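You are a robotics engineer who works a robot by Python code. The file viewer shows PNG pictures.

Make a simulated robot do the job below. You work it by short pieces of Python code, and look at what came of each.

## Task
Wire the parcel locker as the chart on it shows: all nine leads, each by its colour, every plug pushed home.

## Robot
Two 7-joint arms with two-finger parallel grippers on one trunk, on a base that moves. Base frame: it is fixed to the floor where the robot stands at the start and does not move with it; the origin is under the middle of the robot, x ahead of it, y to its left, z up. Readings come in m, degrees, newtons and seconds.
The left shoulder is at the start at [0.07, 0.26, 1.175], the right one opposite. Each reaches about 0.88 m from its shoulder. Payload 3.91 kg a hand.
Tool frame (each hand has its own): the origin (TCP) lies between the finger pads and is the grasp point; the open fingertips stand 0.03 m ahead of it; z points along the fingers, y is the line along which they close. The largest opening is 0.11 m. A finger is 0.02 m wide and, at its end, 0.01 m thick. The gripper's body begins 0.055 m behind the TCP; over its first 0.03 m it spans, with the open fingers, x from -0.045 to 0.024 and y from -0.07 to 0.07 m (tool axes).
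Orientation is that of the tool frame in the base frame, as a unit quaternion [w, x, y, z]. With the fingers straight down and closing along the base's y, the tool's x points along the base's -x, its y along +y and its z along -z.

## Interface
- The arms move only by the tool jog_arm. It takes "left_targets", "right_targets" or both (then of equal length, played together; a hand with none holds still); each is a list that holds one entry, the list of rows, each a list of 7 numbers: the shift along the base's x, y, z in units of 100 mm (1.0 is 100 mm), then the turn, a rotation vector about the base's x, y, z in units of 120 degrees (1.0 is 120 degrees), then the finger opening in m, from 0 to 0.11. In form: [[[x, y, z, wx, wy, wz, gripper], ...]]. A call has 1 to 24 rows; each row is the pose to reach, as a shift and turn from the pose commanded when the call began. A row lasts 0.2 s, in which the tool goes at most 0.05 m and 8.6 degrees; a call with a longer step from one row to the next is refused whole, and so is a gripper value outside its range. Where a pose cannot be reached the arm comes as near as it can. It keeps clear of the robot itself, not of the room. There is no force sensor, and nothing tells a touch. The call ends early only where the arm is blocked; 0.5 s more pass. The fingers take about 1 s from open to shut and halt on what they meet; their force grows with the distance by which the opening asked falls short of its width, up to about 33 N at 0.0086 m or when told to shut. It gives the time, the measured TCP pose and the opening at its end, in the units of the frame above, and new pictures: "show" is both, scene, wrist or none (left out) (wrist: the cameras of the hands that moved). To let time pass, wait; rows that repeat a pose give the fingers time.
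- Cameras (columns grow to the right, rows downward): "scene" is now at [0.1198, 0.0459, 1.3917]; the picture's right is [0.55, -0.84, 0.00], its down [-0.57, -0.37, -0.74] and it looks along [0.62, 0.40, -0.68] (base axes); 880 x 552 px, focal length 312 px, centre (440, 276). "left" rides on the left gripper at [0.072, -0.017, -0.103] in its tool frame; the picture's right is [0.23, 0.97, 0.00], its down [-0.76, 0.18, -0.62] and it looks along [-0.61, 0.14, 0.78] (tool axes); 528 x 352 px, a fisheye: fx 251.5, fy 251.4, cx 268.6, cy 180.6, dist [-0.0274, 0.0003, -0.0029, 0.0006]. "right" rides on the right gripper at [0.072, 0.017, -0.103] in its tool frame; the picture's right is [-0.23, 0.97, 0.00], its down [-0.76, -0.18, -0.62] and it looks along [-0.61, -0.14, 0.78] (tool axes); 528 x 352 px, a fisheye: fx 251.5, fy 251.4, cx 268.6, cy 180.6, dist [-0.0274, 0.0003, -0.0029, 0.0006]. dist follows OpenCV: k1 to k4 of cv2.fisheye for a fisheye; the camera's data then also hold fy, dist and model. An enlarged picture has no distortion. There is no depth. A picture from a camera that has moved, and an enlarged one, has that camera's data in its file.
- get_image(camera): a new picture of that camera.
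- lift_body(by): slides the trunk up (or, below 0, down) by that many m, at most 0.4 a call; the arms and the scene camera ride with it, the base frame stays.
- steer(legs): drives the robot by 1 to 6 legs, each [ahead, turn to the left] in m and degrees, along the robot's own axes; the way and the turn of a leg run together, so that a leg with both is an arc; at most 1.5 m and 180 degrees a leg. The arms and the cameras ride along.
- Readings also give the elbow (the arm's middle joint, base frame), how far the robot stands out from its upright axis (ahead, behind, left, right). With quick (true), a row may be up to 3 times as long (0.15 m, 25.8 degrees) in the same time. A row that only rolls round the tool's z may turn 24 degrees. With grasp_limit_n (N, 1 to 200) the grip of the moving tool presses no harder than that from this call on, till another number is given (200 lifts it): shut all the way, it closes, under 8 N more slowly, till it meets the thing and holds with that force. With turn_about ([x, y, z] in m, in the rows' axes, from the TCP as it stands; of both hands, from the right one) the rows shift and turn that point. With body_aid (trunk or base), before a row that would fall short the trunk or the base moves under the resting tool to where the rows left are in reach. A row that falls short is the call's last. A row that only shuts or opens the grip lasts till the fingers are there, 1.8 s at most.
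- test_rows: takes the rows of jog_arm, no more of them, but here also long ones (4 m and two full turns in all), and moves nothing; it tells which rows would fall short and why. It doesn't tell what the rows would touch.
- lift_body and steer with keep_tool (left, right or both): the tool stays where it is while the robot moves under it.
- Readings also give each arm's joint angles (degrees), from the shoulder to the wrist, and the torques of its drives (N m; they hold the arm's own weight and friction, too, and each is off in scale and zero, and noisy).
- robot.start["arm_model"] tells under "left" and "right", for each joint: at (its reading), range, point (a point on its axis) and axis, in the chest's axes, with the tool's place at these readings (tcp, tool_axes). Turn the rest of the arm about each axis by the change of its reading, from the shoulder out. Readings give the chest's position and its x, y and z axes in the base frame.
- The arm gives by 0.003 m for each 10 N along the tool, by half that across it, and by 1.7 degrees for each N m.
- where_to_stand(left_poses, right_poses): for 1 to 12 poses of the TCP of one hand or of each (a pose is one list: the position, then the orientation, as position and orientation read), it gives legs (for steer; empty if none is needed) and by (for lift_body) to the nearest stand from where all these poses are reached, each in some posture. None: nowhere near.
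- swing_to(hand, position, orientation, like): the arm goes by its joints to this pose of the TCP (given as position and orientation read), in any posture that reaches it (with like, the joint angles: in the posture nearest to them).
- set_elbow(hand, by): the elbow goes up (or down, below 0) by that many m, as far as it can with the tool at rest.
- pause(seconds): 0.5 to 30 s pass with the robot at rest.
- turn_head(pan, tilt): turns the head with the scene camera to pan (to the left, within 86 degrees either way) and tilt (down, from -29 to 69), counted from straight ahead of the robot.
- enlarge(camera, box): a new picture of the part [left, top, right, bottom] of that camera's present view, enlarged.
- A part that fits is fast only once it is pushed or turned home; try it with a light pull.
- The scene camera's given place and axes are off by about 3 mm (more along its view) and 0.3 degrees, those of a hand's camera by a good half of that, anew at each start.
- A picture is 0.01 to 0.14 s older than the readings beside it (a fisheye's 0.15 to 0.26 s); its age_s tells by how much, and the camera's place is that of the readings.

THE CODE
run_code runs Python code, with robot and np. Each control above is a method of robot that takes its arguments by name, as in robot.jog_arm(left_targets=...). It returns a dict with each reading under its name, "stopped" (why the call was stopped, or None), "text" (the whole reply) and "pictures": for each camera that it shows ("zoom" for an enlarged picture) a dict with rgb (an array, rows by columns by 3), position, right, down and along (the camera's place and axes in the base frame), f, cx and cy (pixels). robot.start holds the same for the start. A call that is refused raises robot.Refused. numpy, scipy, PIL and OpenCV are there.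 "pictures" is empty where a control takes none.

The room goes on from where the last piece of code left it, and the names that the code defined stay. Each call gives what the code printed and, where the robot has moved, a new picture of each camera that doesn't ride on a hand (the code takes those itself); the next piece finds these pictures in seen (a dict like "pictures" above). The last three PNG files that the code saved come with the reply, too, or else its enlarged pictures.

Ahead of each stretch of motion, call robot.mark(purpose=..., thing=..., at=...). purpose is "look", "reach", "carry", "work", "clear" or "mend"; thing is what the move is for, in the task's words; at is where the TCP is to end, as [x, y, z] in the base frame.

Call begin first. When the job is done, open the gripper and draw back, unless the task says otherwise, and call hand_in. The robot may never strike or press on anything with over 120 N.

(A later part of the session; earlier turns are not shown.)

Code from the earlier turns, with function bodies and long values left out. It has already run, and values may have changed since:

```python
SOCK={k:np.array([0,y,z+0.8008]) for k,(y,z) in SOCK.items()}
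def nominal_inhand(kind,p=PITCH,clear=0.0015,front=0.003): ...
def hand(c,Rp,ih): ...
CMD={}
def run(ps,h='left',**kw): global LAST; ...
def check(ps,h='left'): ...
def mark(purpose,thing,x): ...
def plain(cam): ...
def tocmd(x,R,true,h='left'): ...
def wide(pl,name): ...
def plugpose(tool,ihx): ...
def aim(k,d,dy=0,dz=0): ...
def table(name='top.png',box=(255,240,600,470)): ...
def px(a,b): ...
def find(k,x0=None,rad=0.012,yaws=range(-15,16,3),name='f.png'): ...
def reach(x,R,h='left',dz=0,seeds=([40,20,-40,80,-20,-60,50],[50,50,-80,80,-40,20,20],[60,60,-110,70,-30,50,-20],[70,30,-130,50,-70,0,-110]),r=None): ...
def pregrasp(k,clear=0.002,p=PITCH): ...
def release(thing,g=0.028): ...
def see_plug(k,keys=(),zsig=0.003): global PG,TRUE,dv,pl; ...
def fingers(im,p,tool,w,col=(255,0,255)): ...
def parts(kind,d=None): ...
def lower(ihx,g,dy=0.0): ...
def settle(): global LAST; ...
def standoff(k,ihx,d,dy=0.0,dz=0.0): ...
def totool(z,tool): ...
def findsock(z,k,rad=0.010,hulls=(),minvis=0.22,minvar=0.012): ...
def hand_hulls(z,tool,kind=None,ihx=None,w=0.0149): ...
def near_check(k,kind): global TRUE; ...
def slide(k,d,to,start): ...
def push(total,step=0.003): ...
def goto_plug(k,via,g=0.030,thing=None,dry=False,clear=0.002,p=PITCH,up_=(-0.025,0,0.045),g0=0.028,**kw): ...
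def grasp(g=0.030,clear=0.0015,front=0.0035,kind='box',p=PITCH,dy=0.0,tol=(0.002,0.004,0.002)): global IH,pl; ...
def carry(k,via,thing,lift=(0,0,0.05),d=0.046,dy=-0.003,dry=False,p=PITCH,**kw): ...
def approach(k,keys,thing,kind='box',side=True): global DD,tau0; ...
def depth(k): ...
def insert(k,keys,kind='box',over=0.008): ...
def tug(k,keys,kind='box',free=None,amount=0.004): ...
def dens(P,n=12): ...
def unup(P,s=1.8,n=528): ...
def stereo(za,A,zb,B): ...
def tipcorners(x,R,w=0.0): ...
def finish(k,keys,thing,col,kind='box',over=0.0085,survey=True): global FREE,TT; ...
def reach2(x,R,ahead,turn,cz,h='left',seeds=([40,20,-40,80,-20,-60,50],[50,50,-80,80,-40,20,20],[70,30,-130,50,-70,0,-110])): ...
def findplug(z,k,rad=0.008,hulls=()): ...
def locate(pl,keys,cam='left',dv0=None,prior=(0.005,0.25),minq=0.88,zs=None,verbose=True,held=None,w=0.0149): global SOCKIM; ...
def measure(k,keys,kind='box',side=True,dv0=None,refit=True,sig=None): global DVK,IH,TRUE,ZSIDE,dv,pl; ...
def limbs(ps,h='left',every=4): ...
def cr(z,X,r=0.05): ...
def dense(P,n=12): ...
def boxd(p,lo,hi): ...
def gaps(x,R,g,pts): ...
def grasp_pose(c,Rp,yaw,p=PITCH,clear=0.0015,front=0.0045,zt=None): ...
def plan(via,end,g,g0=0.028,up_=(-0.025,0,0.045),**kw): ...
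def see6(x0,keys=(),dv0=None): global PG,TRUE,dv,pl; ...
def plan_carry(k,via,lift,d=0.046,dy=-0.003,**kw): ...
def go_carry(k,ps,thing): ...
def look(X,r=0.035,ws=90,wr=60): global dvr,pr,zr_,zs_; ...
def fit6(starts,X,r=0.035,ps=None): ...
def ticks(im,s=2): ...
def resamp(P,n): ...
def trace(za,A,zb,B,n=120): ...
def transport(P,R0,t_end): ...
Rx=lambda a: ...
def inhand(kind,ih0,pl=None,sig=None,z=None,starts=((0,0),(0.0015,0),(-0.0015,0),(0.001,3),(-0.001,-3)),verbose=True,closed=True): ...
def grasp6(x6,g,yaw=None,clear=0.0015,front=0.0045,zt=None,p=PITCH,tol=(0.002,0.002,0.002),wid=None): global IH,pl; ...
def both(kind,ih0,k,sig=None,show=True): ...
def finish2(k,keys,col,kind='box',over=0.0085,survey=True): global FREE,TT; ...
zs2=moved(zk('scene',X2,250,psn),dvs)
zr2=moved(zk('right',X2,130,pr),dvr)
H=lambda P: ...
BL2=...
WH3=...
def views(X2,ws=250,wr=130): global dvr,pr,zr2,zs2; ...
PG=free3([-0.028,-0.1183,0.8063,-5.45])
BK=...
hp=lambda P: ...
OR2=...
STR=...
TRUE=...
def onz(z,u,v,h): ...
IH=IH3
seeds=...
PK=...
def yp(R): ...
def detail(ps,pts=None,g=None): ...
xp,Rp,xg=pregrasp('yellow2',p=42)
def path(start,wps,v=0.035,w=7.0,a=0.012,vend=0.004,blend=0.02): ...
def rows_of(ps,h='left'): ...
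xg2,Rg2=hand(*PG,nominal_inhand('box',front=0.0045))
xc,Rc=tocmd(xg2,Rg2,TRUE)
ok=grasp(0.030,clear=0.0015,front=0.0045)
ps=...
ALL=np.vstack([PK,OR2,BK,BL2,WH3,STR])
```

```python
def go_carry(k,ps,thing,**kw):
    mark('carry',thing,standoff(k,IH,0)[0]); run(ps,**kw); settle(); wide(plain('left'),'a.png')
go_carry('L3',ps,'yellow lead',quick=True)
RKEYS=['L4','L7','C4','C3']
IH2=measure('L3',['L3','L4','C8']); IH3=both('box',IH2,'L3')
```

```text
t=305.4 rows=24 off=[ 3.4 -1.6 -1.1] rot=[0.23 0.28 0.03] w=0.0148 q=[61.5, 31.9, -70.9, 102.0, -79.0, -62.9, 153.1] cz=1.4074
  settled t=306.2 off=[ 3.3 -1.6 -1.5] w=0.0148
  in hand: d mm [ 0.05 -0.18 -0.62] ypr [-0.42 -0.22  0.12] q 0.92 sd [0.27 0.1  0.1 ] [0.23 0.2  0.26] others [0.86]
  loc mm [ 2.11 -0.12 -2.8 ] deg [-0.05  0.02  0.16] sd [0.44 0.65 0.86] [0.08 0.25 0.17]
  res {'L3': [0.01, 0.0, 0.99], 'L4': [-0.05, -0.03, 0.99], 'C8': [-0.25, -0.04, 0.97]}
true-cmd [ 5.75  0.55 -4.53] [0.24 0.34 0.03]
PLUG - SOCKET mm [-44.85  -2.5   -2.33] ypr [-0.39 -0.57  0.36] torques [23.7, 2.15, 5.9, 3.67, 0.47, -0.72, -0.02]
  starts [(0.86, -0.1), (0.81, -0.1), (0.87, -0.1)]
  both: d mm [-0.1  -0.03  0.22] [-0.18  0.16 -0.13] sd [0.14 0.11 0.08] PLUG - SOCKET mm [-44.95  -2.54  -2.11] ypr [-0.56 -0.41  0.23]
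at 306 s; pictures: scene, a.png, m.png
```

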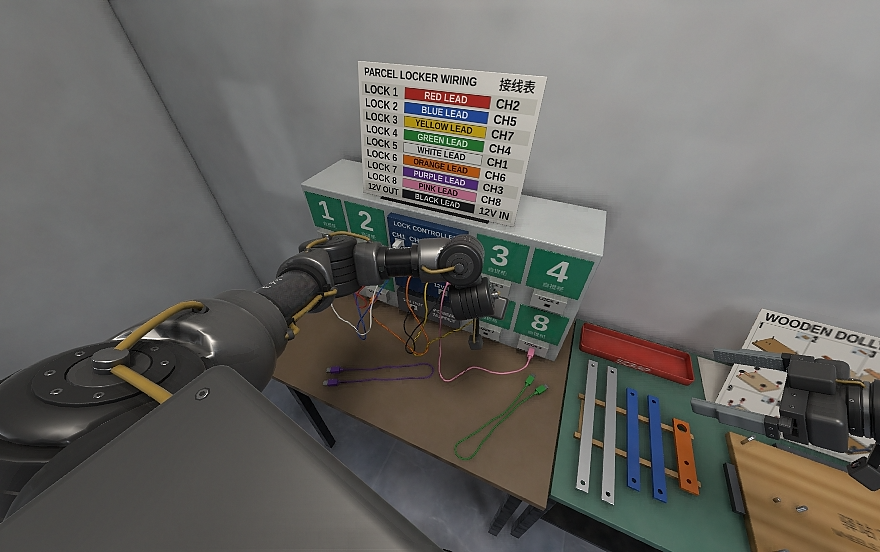

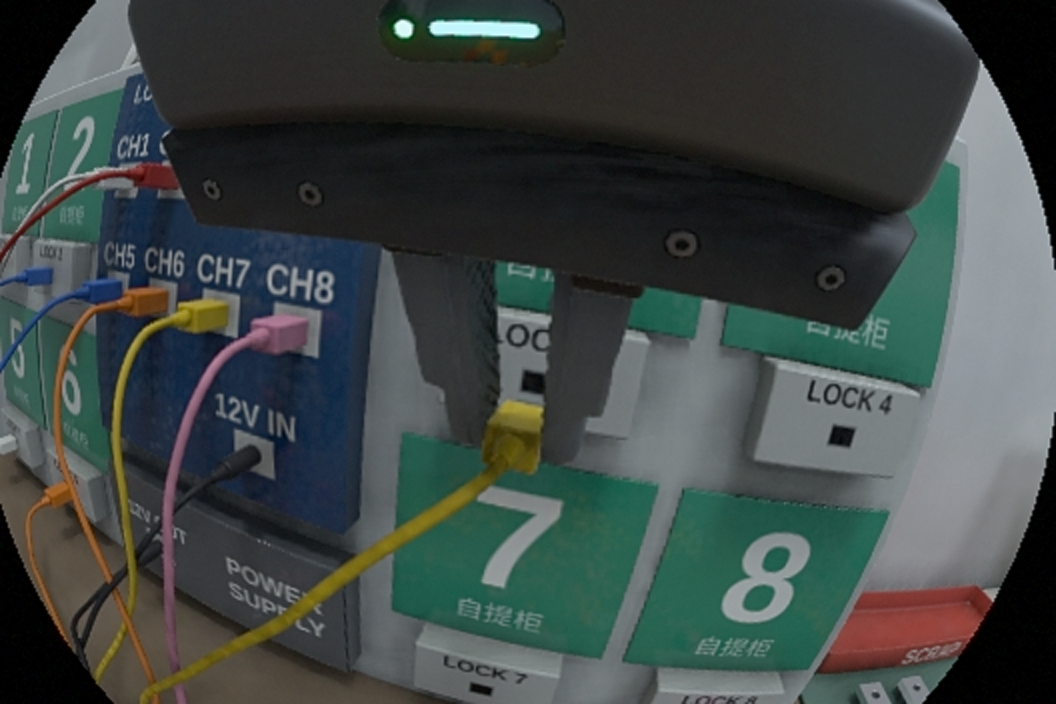

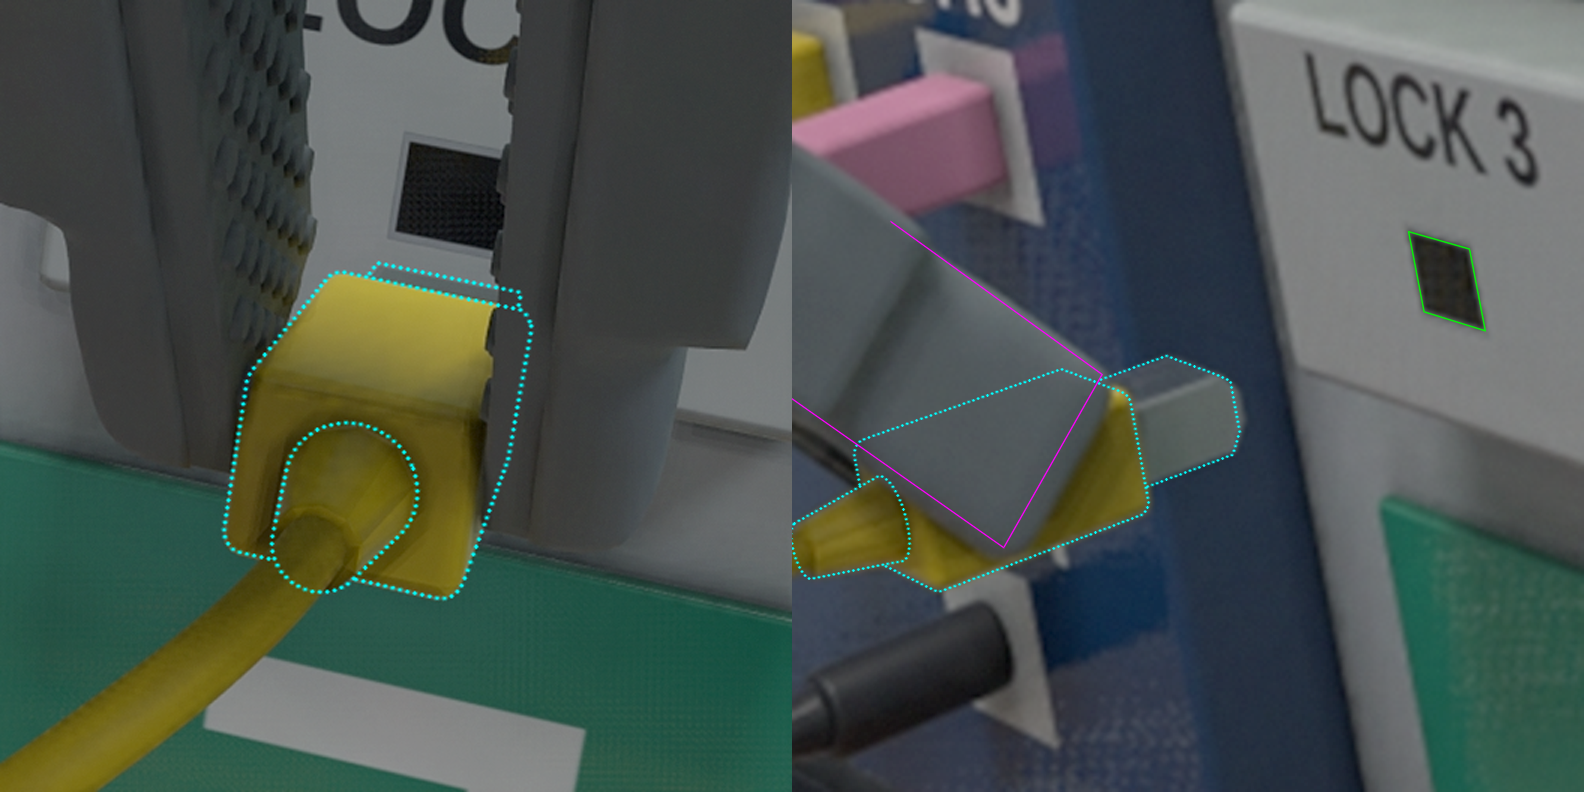

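```python
IH=IH3
views(np.array([-0.11,-0.07,0.91]),ws=160,wr=140)
xc,Rc=aim('L3',-0.0085); check(path(CMD['left'],[(xc,Rc,0.0)],v=0.012))
```

```text
rows 6 max err 0.0001 min margin 9 end q [ 60.  32. -66.  93. -64. -61. 133.]
every row is in reach
at 306 s; pictures: scene, s2.png, r2.png
```

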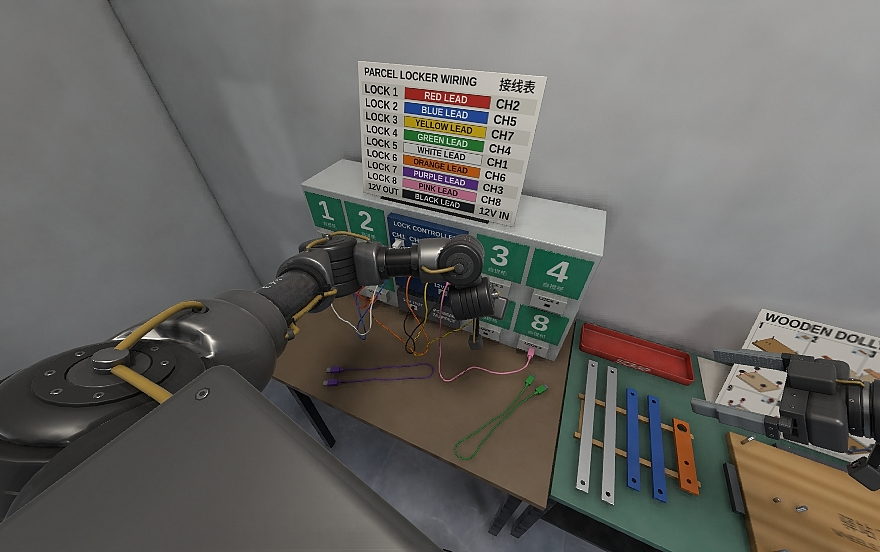

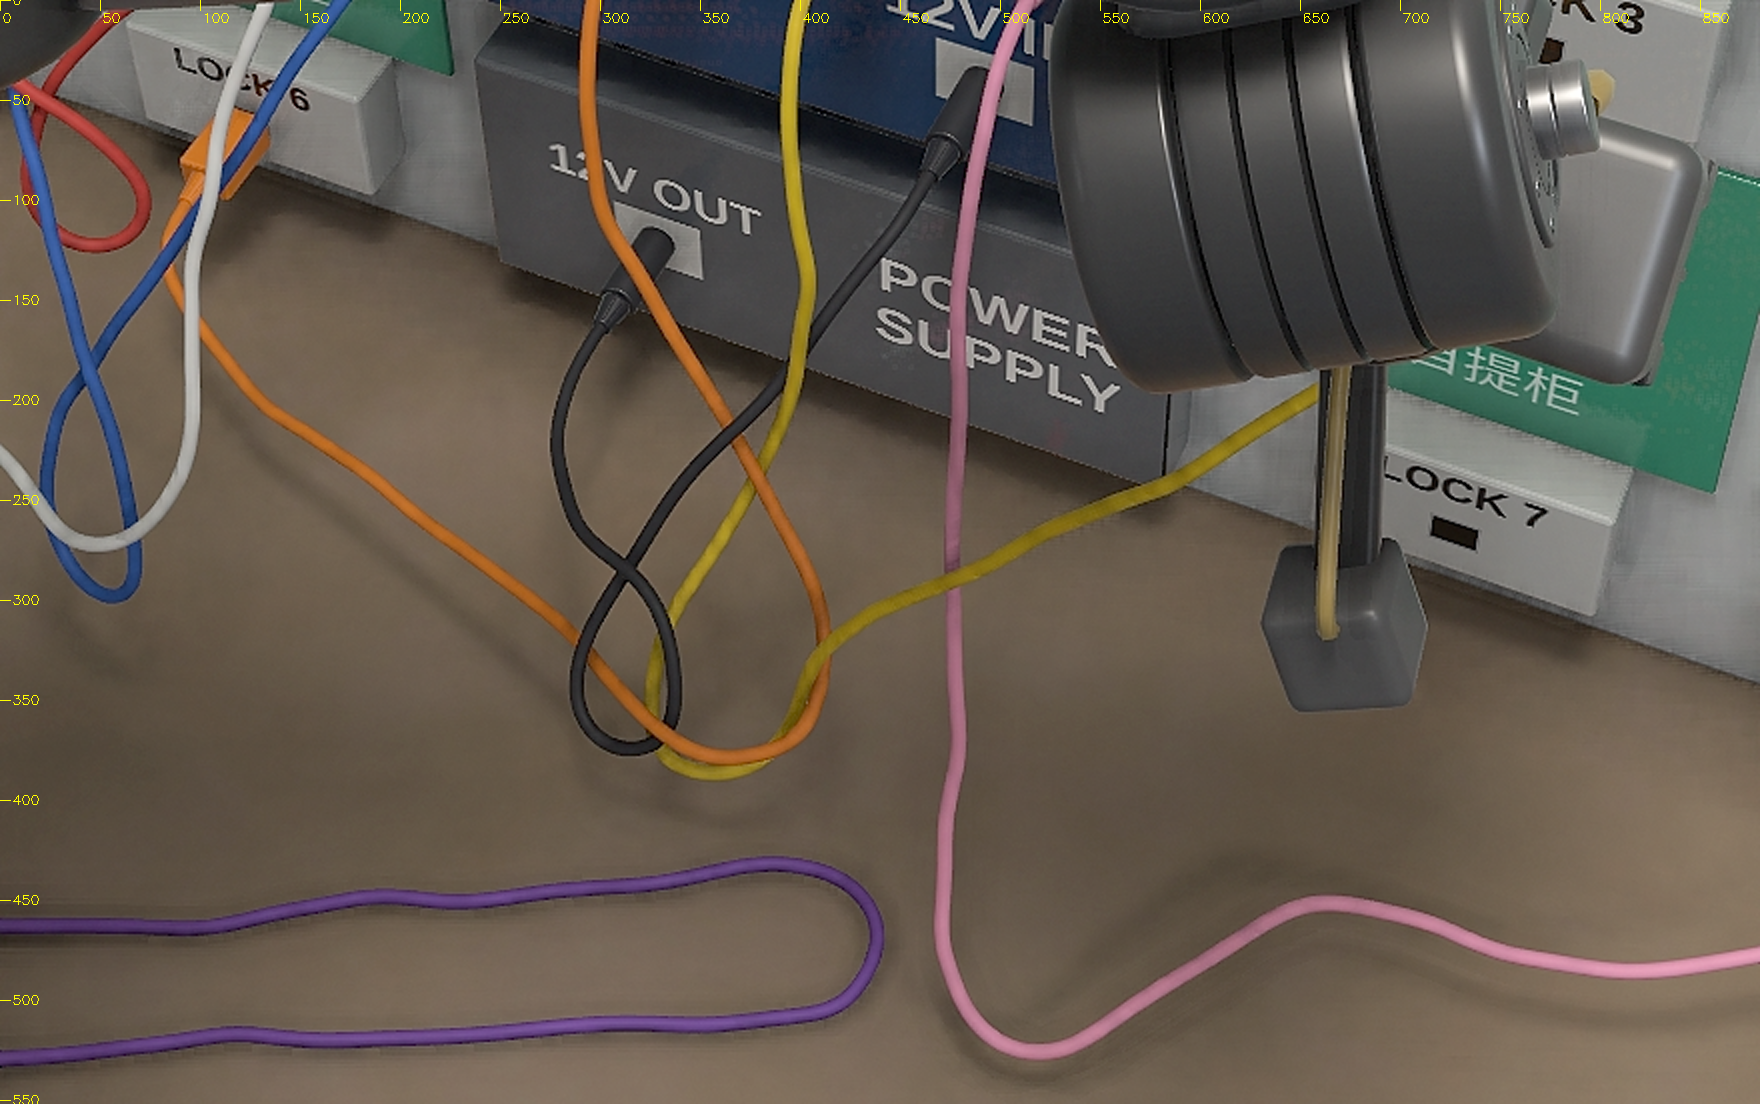

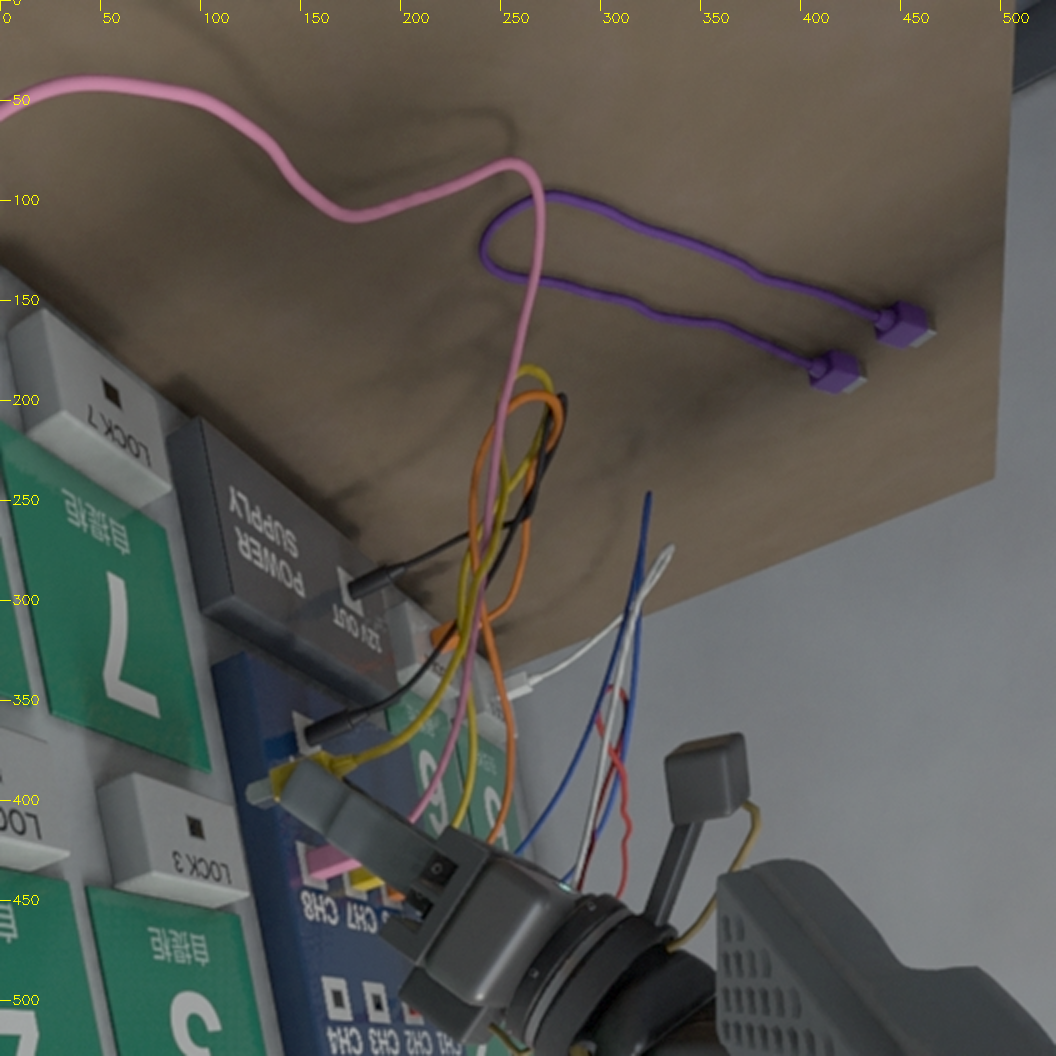

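```python
SKEYS=['L4','C4','L7','C3','L8','C8']
ok=finish('L3',['L4','C8','C7'],'yellow lead','yellow',survey=False); print(ok)
```

```text
t=307.7 rows=5 off=[ 2.6 -0.8  0.6] rot=[ 0.25  0.2  -0.1 ] w=0.0148 q=[62.3, 32.5, -70.9, 97.1, -69.9, -61.2, 143.0] cz=1.4074
  settled t=308.2 off=[ 2.3 -0.8  0.2] w=0.0148
  loc mm [ 1.17  0.36 -1.68] deg [ 0.03 -0.04  0.  ] sd [0.36 1.02 0.71] [0.09 0.23 0.19]
  res {'L4': [0.0, 0.0, 0.99], 'C8': [-0.19, -0.07, 0.99], 'C7': [0.13, 0.03, 0.84]}
true-cmd [ 5.68  1.15 -3.44] [ 0.22  0.09 -0.2 ]
PLUG - SOCKET mm [-15.97   0.47   1.23] ypr [-0.24  0.25 -0.02] torques [24.3, 2.0, 5.76, 3.92, 0.58, -0.67, -0.05]
  socket seen at [0.   0.1  0.06] match 0.9
t=310.4 rows=9 off=[-6.3 -1.4 -0.1] rot=[0.4  0.92 0.06] w=0.0148 q=[63.2, 31.6, -71.1, 91.9, -65.7, -58.5, 137.4] cz=1.4075
  settled t=311.2 off=[-6.3 -1.4 -0. ] w=0.0147
push N [20.6  0.5 -2.8]
  loc mm [ 2.36  0.61 -2.48] deg [-0.03 -0.02  0.  ] sd [0.35 1.   0.65] [0.09 0.24 0.19]
  res {'L4': [-0.0, -0.0, 0.99], 'C8': [-0.25, -0.04, 0.99], 'C7': [0.27, 0.05, 1.0]}
true-cmd [-2.37  0.9  -3.11] [ 0.33  0.92 -0.17]
PLUG - SOCKET mm [ 0.09 -0.09 -0.05] ypr [ 0.04 -0.82  0.11] torques [33.01, 2.88, 8.39, -0.75, 2.0, -2.74, -0.07]
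t=312.3 rows=3 off=[ 5.1 -0.8 -1. ] rot=[ 0.12 -0.19  0.24] w=0.0147 q=[63.0, 32.3, -71.9, 94.0, -65.4, -60.0, 139.0] cz=1.4102
  settled t=312.8 off=[ 5.  -0.7 -1.1] w=0.0147
push N [-5.9  0.4  0.8]
  loc mm [ 1.7   0.3  -1.92] deg [-0.02 -0.03 -0.02] sd [0.35 1.   0.65] [0.09 0.24 0.19]
  res {'L4': [0.0, -0.0, 0.99], 'C8': [-0.26, -0.05, 0.98], 'C7': [0.25, 0.03, 0.99]}
true-cmd [ 9.08  0.69 -3.95] [ 0.08 -0.31  0.08]
PLUG - SOCKET mm [ 0.02 -0.28 -0.23] ypr [ 0.28  0.4  -0.14] torques [22.36, 2.39, 4.9, 5.07, 0.12, -0.01, -0.08]
moved in the pull mm -0.08
True
at 313 s; pictures: scene, n.png, m.png
```

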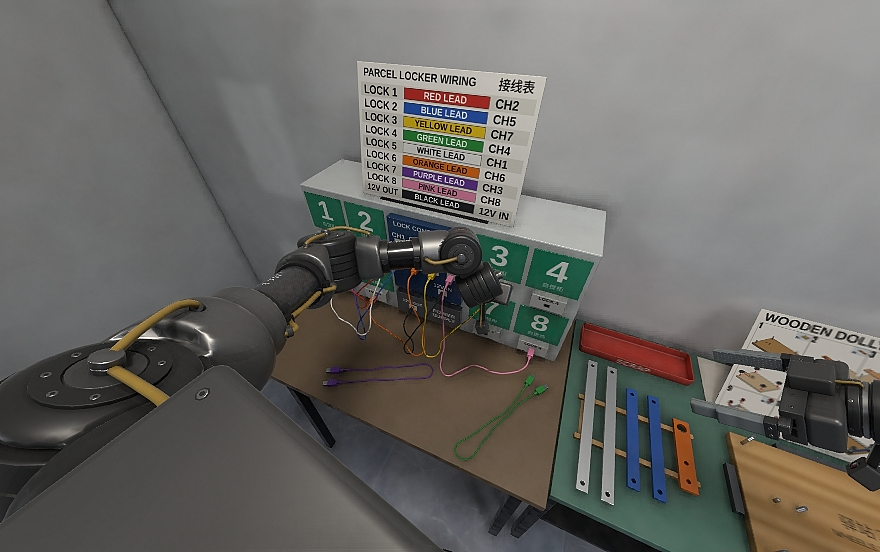

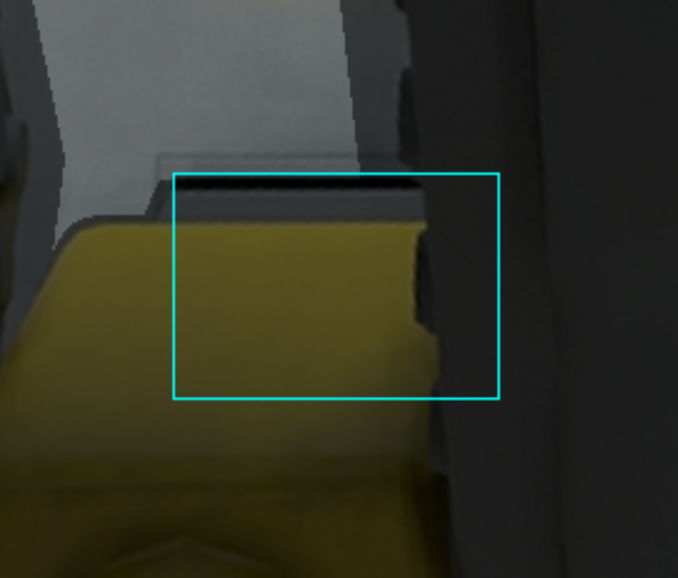

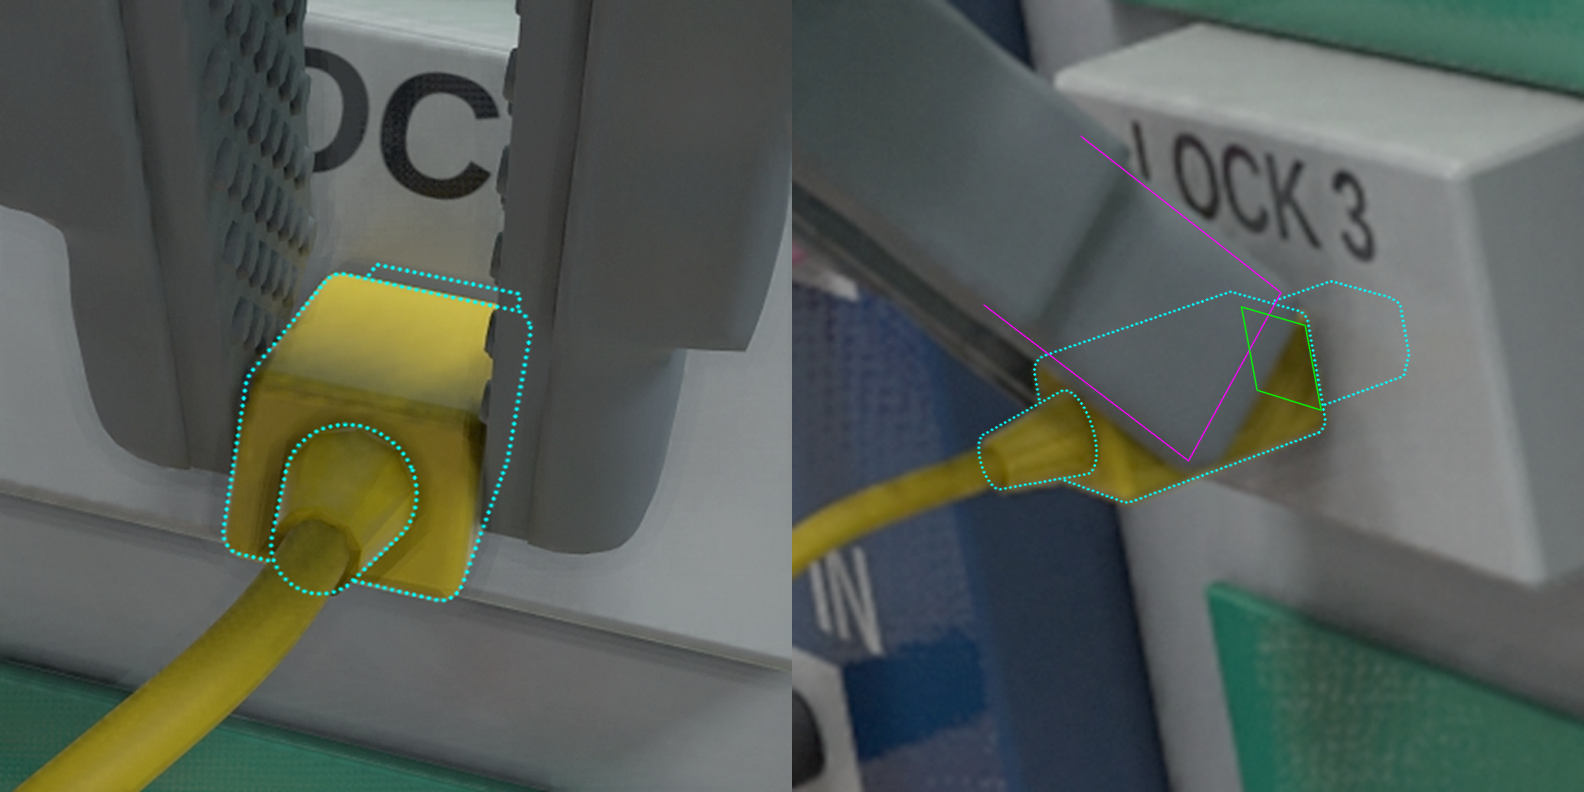

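```python
views(np.array([-0.11,-0.13,0.90]),ws=200,wr=170)
TT=table()
```

```text
at 313 s; pictures: s2.png, r2.png, top.png
```

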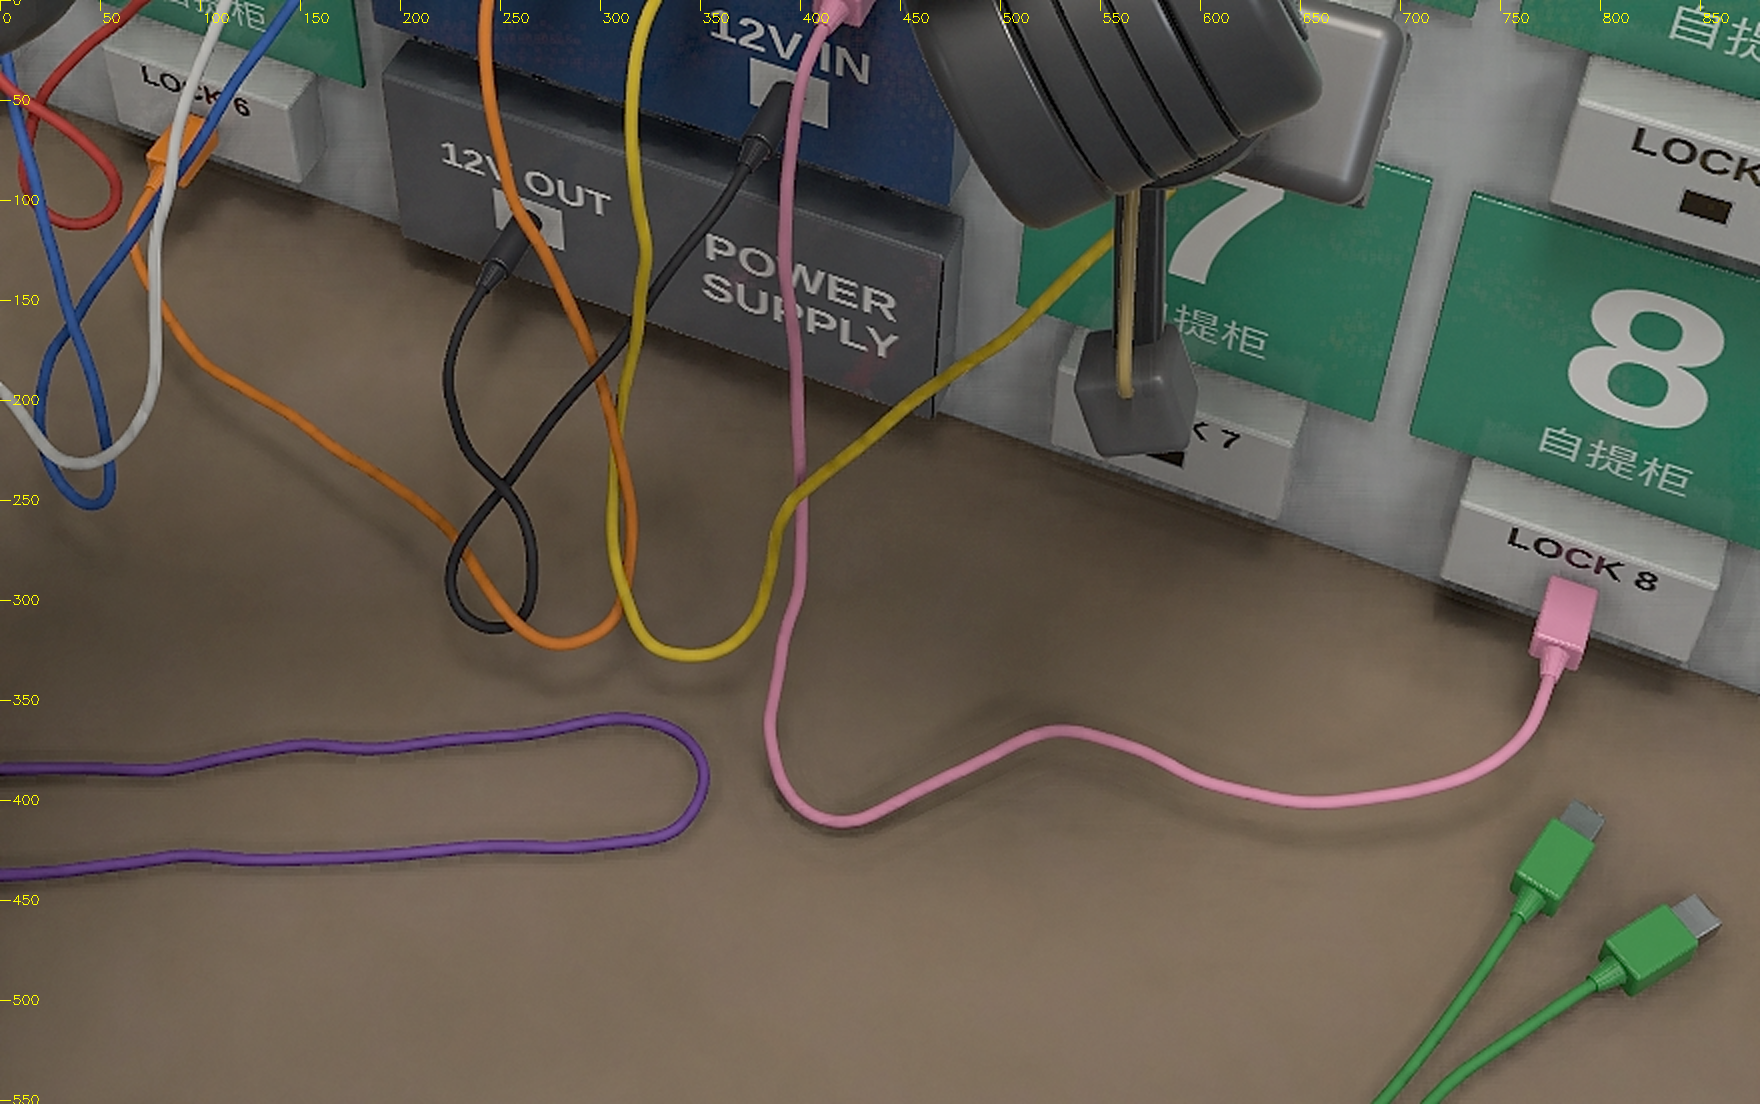

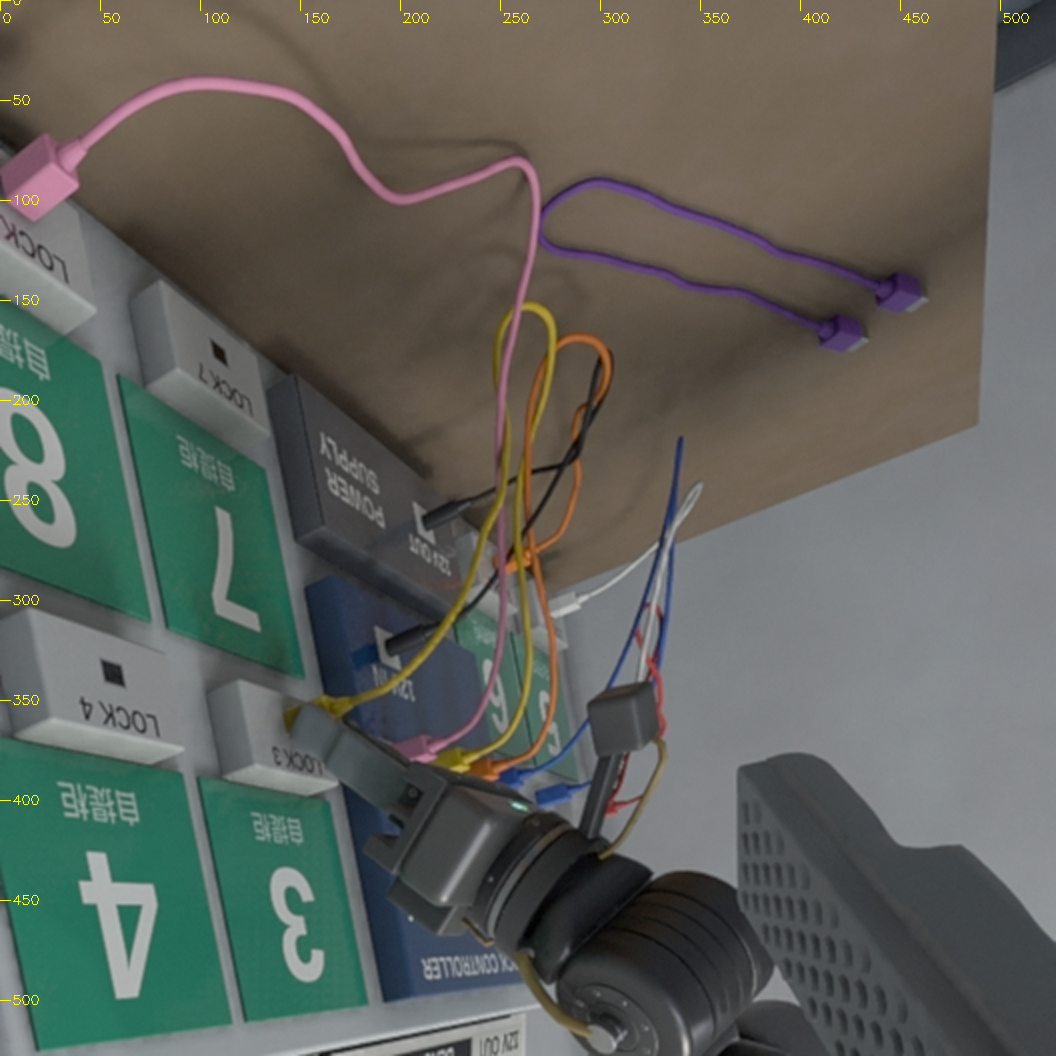

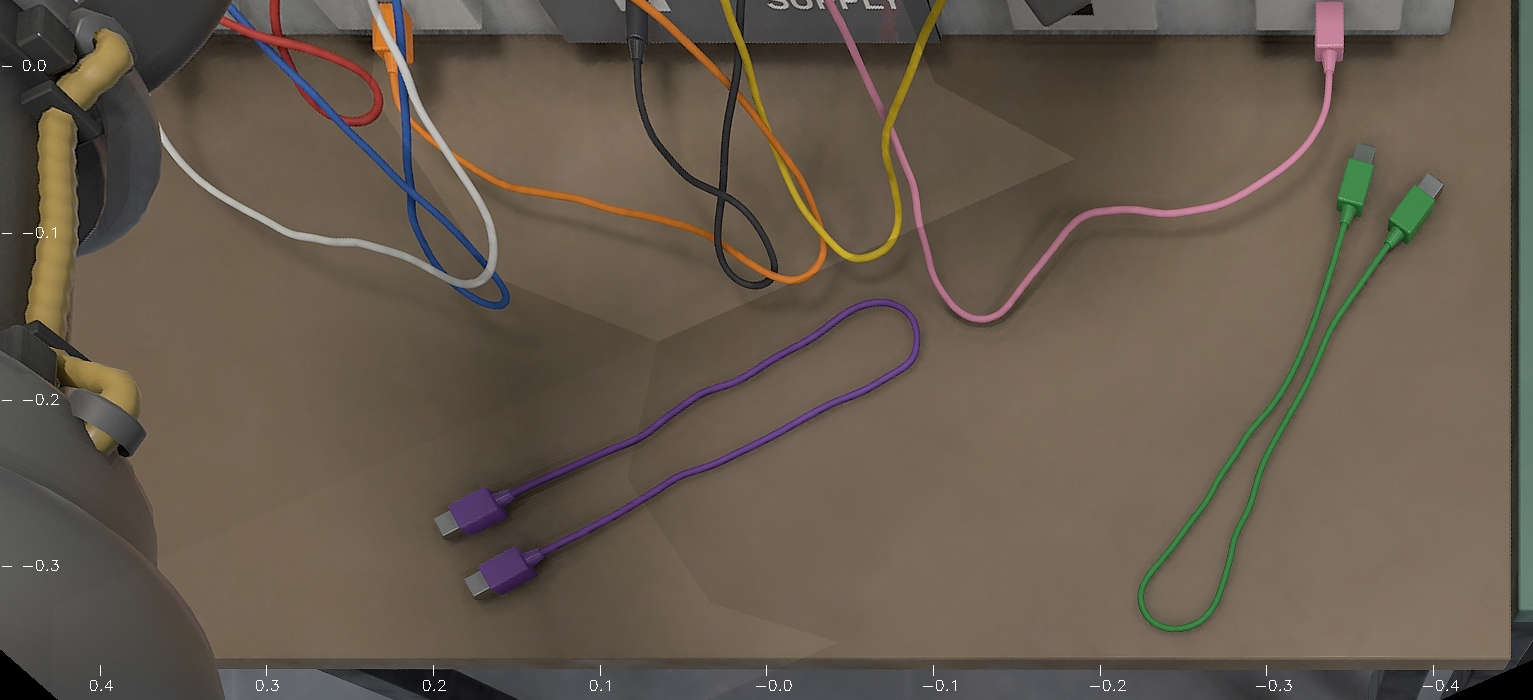

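```python
PK=trace(zs2,H([(828,22),(805,70),(790,150),(785,260),(796,370),(801,480),(799,595),(783,650),(770,725),(782,785),(830,821),(880,812),(960,775),(1020,742),(1060,731),(1130,748),(1210,785),(1310,802),(1410,795),(1490,768),(1532,725),(1550,680)]),
         zr2,H([(440,742),(475,715),(497,660),(503,560),(499,470),(503,390),(520,300),(535,230),(533,178),(518,162),(480,173),(440,190),(400,200),(370,180),(340,135),(295,100),(240,86),(190,85),(140,103),(85,145)]))
print(PK[::8].round(3))
YE4=trace(zs2,H([(655,0),(634,60),(632,150),(645,260),(635,350),(620,420),(612,520),(622,600),(650,645),(695,656),(745,635),(768,585),(780,525),(805,490),(870,440),(930,388),(1010,335),(1060,285),(1115,238),(1172,192),(1200,150)]),
         zr2,H([(480,752),(515,715),(527,650),(522,570),(520,490),(540,420),(552,360),(548,320),(530,306),(508,318),(497,360),(503,410),(505,480),(485,535),(460,605),(425,655),(385,690),(350,704)]))
print(YE4[::8].round(3))
ALL=np.vstack([PK,YE4,OR2,BK,BL2,WH3,STR])
for p in (42,48,52):
    ihx=nominal_inhand('box',p=p,front=0.0045)
    for d in (0.046,0.0):
        x,R=hand(SOCK['L7']+[-d,0,0],np.eye(3),ihx); print(p,d,'pink',gaps(x,R,0.016,PK),'yellow',gaps(x,R,0.016,YE4))
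for k in ('purple1','purple2'):
    find(k)
    for p in (42,36):
        xp,Rp,xg=pregrasp(k,p=p); print(k,p,reach(xg,Rp,seeds=seeds),gaps(xg,Rp,0.03,ALL))
```

```text
max epipolar miss 0.0024
[[-0.036 -0.078  1.042]
 [-0.064 -0.08   1.028]
 [-0.083 -0.086  1.001]
 [-0.094 -0.094  0.967]
 [-0.101 -0.099  0.931]
 [-0.11  -0.104  0.898]
 [-0.123 -0.107  0.866]
 [-0.137 -0.106  0.836]
 [-0.151 -0.119  0.813]
 [-0.143 -0.15   0.812]
 [-0.122 -0.175  0.825]
 [-0.104 -0.204  0.831]
 [-0.101 -0.239  0.826]
 [-0.103 -0.273  0.838]
 [-0.089 -0.304  0.841]
 [-0.069 -0.327  0.847]
 [-0.045 -0.335  0.851]]
max epipolar miss 0.0056
[[-0.043 -0.025  1.039]
 [-0.065 -0.027  1.026]
 [-0.08  -0.035  1.001]
 [-0.087 -0.04   0.969]
 [-0.089 -0.037  0.931]
 [-0.098 -0.034  0.897]
 [-0.116 -0.039  0.871]
 [-0.13  -0.051  0.847]
 [-0.129 -0.078  0.838]
 [-0.112 -0.092  0.858]
 [-0.11  -0.097  0.892]
 [-0.108 -0.114  0.933]
 [-0.1   -0.135  0.964]
 [-0.093 -0.155  0.993]
 [-0.081 -0.172  1.017]
 [-0.064 -0.187  1.034]
 [-0.04  -0.197  1.041]]
42 0.046 pink {'finger': 38, 'rail': 36, 'body': 61, 'cam': 102} yellow {'finger': 54, 'rail': 2, 'body': 30, 'cam': 103}
42 0.0 pink {'finger': 72, 'rail': 35, 'body': 54, 'cam': 72} yellow {'finger': 67, 'rail': 22, 'body': 7, 'cam': 72}
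48 0.046 pink {'finger': 37, 'rail': 36, 'body': 64, 'cam': 95} yellow {'finger': 57, 'rail': 7, 'body': 37, 'cam': 111}
48 0.0 pink {'finger': 68, 'rail': 34, 'body': 53, 'cam': 63} yellow {'finger': 67, 'rail': 22, 'body': 17, 'cam': 81}
52 0.046 pink {'finger': 37, 'rail': 36, 'body': 65, 'cam': 90} yellow {'finger': 60, 'rail': 11, 'body': 42, 'cam': 116}
52 0.0 pink {'finger': 65, 'rail': 32, 'body': 52, 'cam': 58} yellow {'finger': 67, 'rail': 22, 'body': 23, 'cam': 86}
purple1 [ -0.2725   0.1848 117.6315] 0.97
purple1 42 (13, [59, 31, -128, 51, -71, -7, -109]) {'finger': 42, 'rail': 4, 'body': 20, 'cam': 27}
purple1 36 (16, [60, 37, -123, 59, -68, -11, -110]) {'finger': 43, 'rail': 4, 'body': 24, 'cam': 37}
purple2 [ -0.3084   0.1667 118.6994] 0.94
purple2 42 (12, [60, 33, -129, 63, -72, -10, -99]) {'finger': 76, 'rail': 42, 'body': 58, 'cam': 14}
purple2 36 (16, [61, 39, -125, 69, -68, -14, -100]) {'finger': 77, 'rail': 42, 'body': 61, 'cam': 26}
at 313 s; pictures: f.png
```

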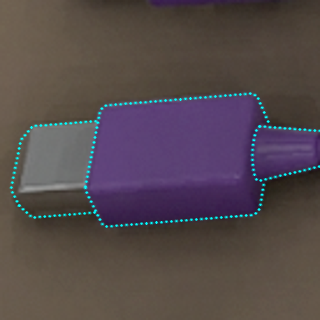

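```python
xp,Rp,xg=pregrasp('purple2')
for n in ('OR2','BK','BL2','WH3','STR'):
    P_=globals()[n]; print(n,len(P_),P_.min(0).round(3),P_.max(0).round(3),gaps(xg,Rp,0.03,P_),gaps(pregrasp('purple1')[2],pregrasp('purple1')[1],0.03,P_))
views(np.array([-0.11,0.14,0.93]),ws=170,wr=110)
```

```text
OR2 156 [-0.15  -0.039  0.819] [-0.056  0.113  0.952] {'finger': 126, 'rail': 88, 'body': 102, 'cam': 53} {'finger': 97, 'rail': 58, 'body': 75, 'cam': 35}
BK 64 [-0.152 -0.053  0.842] [-0.039  0.019  0.97 ] {'finger': 144, 'rail': 111, 'body': 101, 'cam': 47} {'finger': 135, 'rail': 107, 'body': 83, 'cam': 27}
BL2 64 [-0.163  0.126  0.848] [-0.035  0.196  1.039] {'finger': 86, 'rail': 55, 'body': 75, 'cam': 87} {'finger': 50, 'rail': 17, 'body': 38, 'cam': 57}
WH3 64 [-0.174  0.083  0.884] [-0.066  0.131  1.098] {'finger': 76, 'rail': 42, 'body': 58, 'cam': 74} {'finger': 42, 'rail': 4, 'body': 20, 'cam': 40}
STR 614 [-0.233 -0.053  0.814] [-0.035  0.335  1.113] {'finger': 76, 'rail': 42, 'body': 58, 'cam': 14} {'finger': 42, 'rail': 4, 'body': 20, 'cam': 27}
at 313 s; pictures: s2.png, r2.png
```

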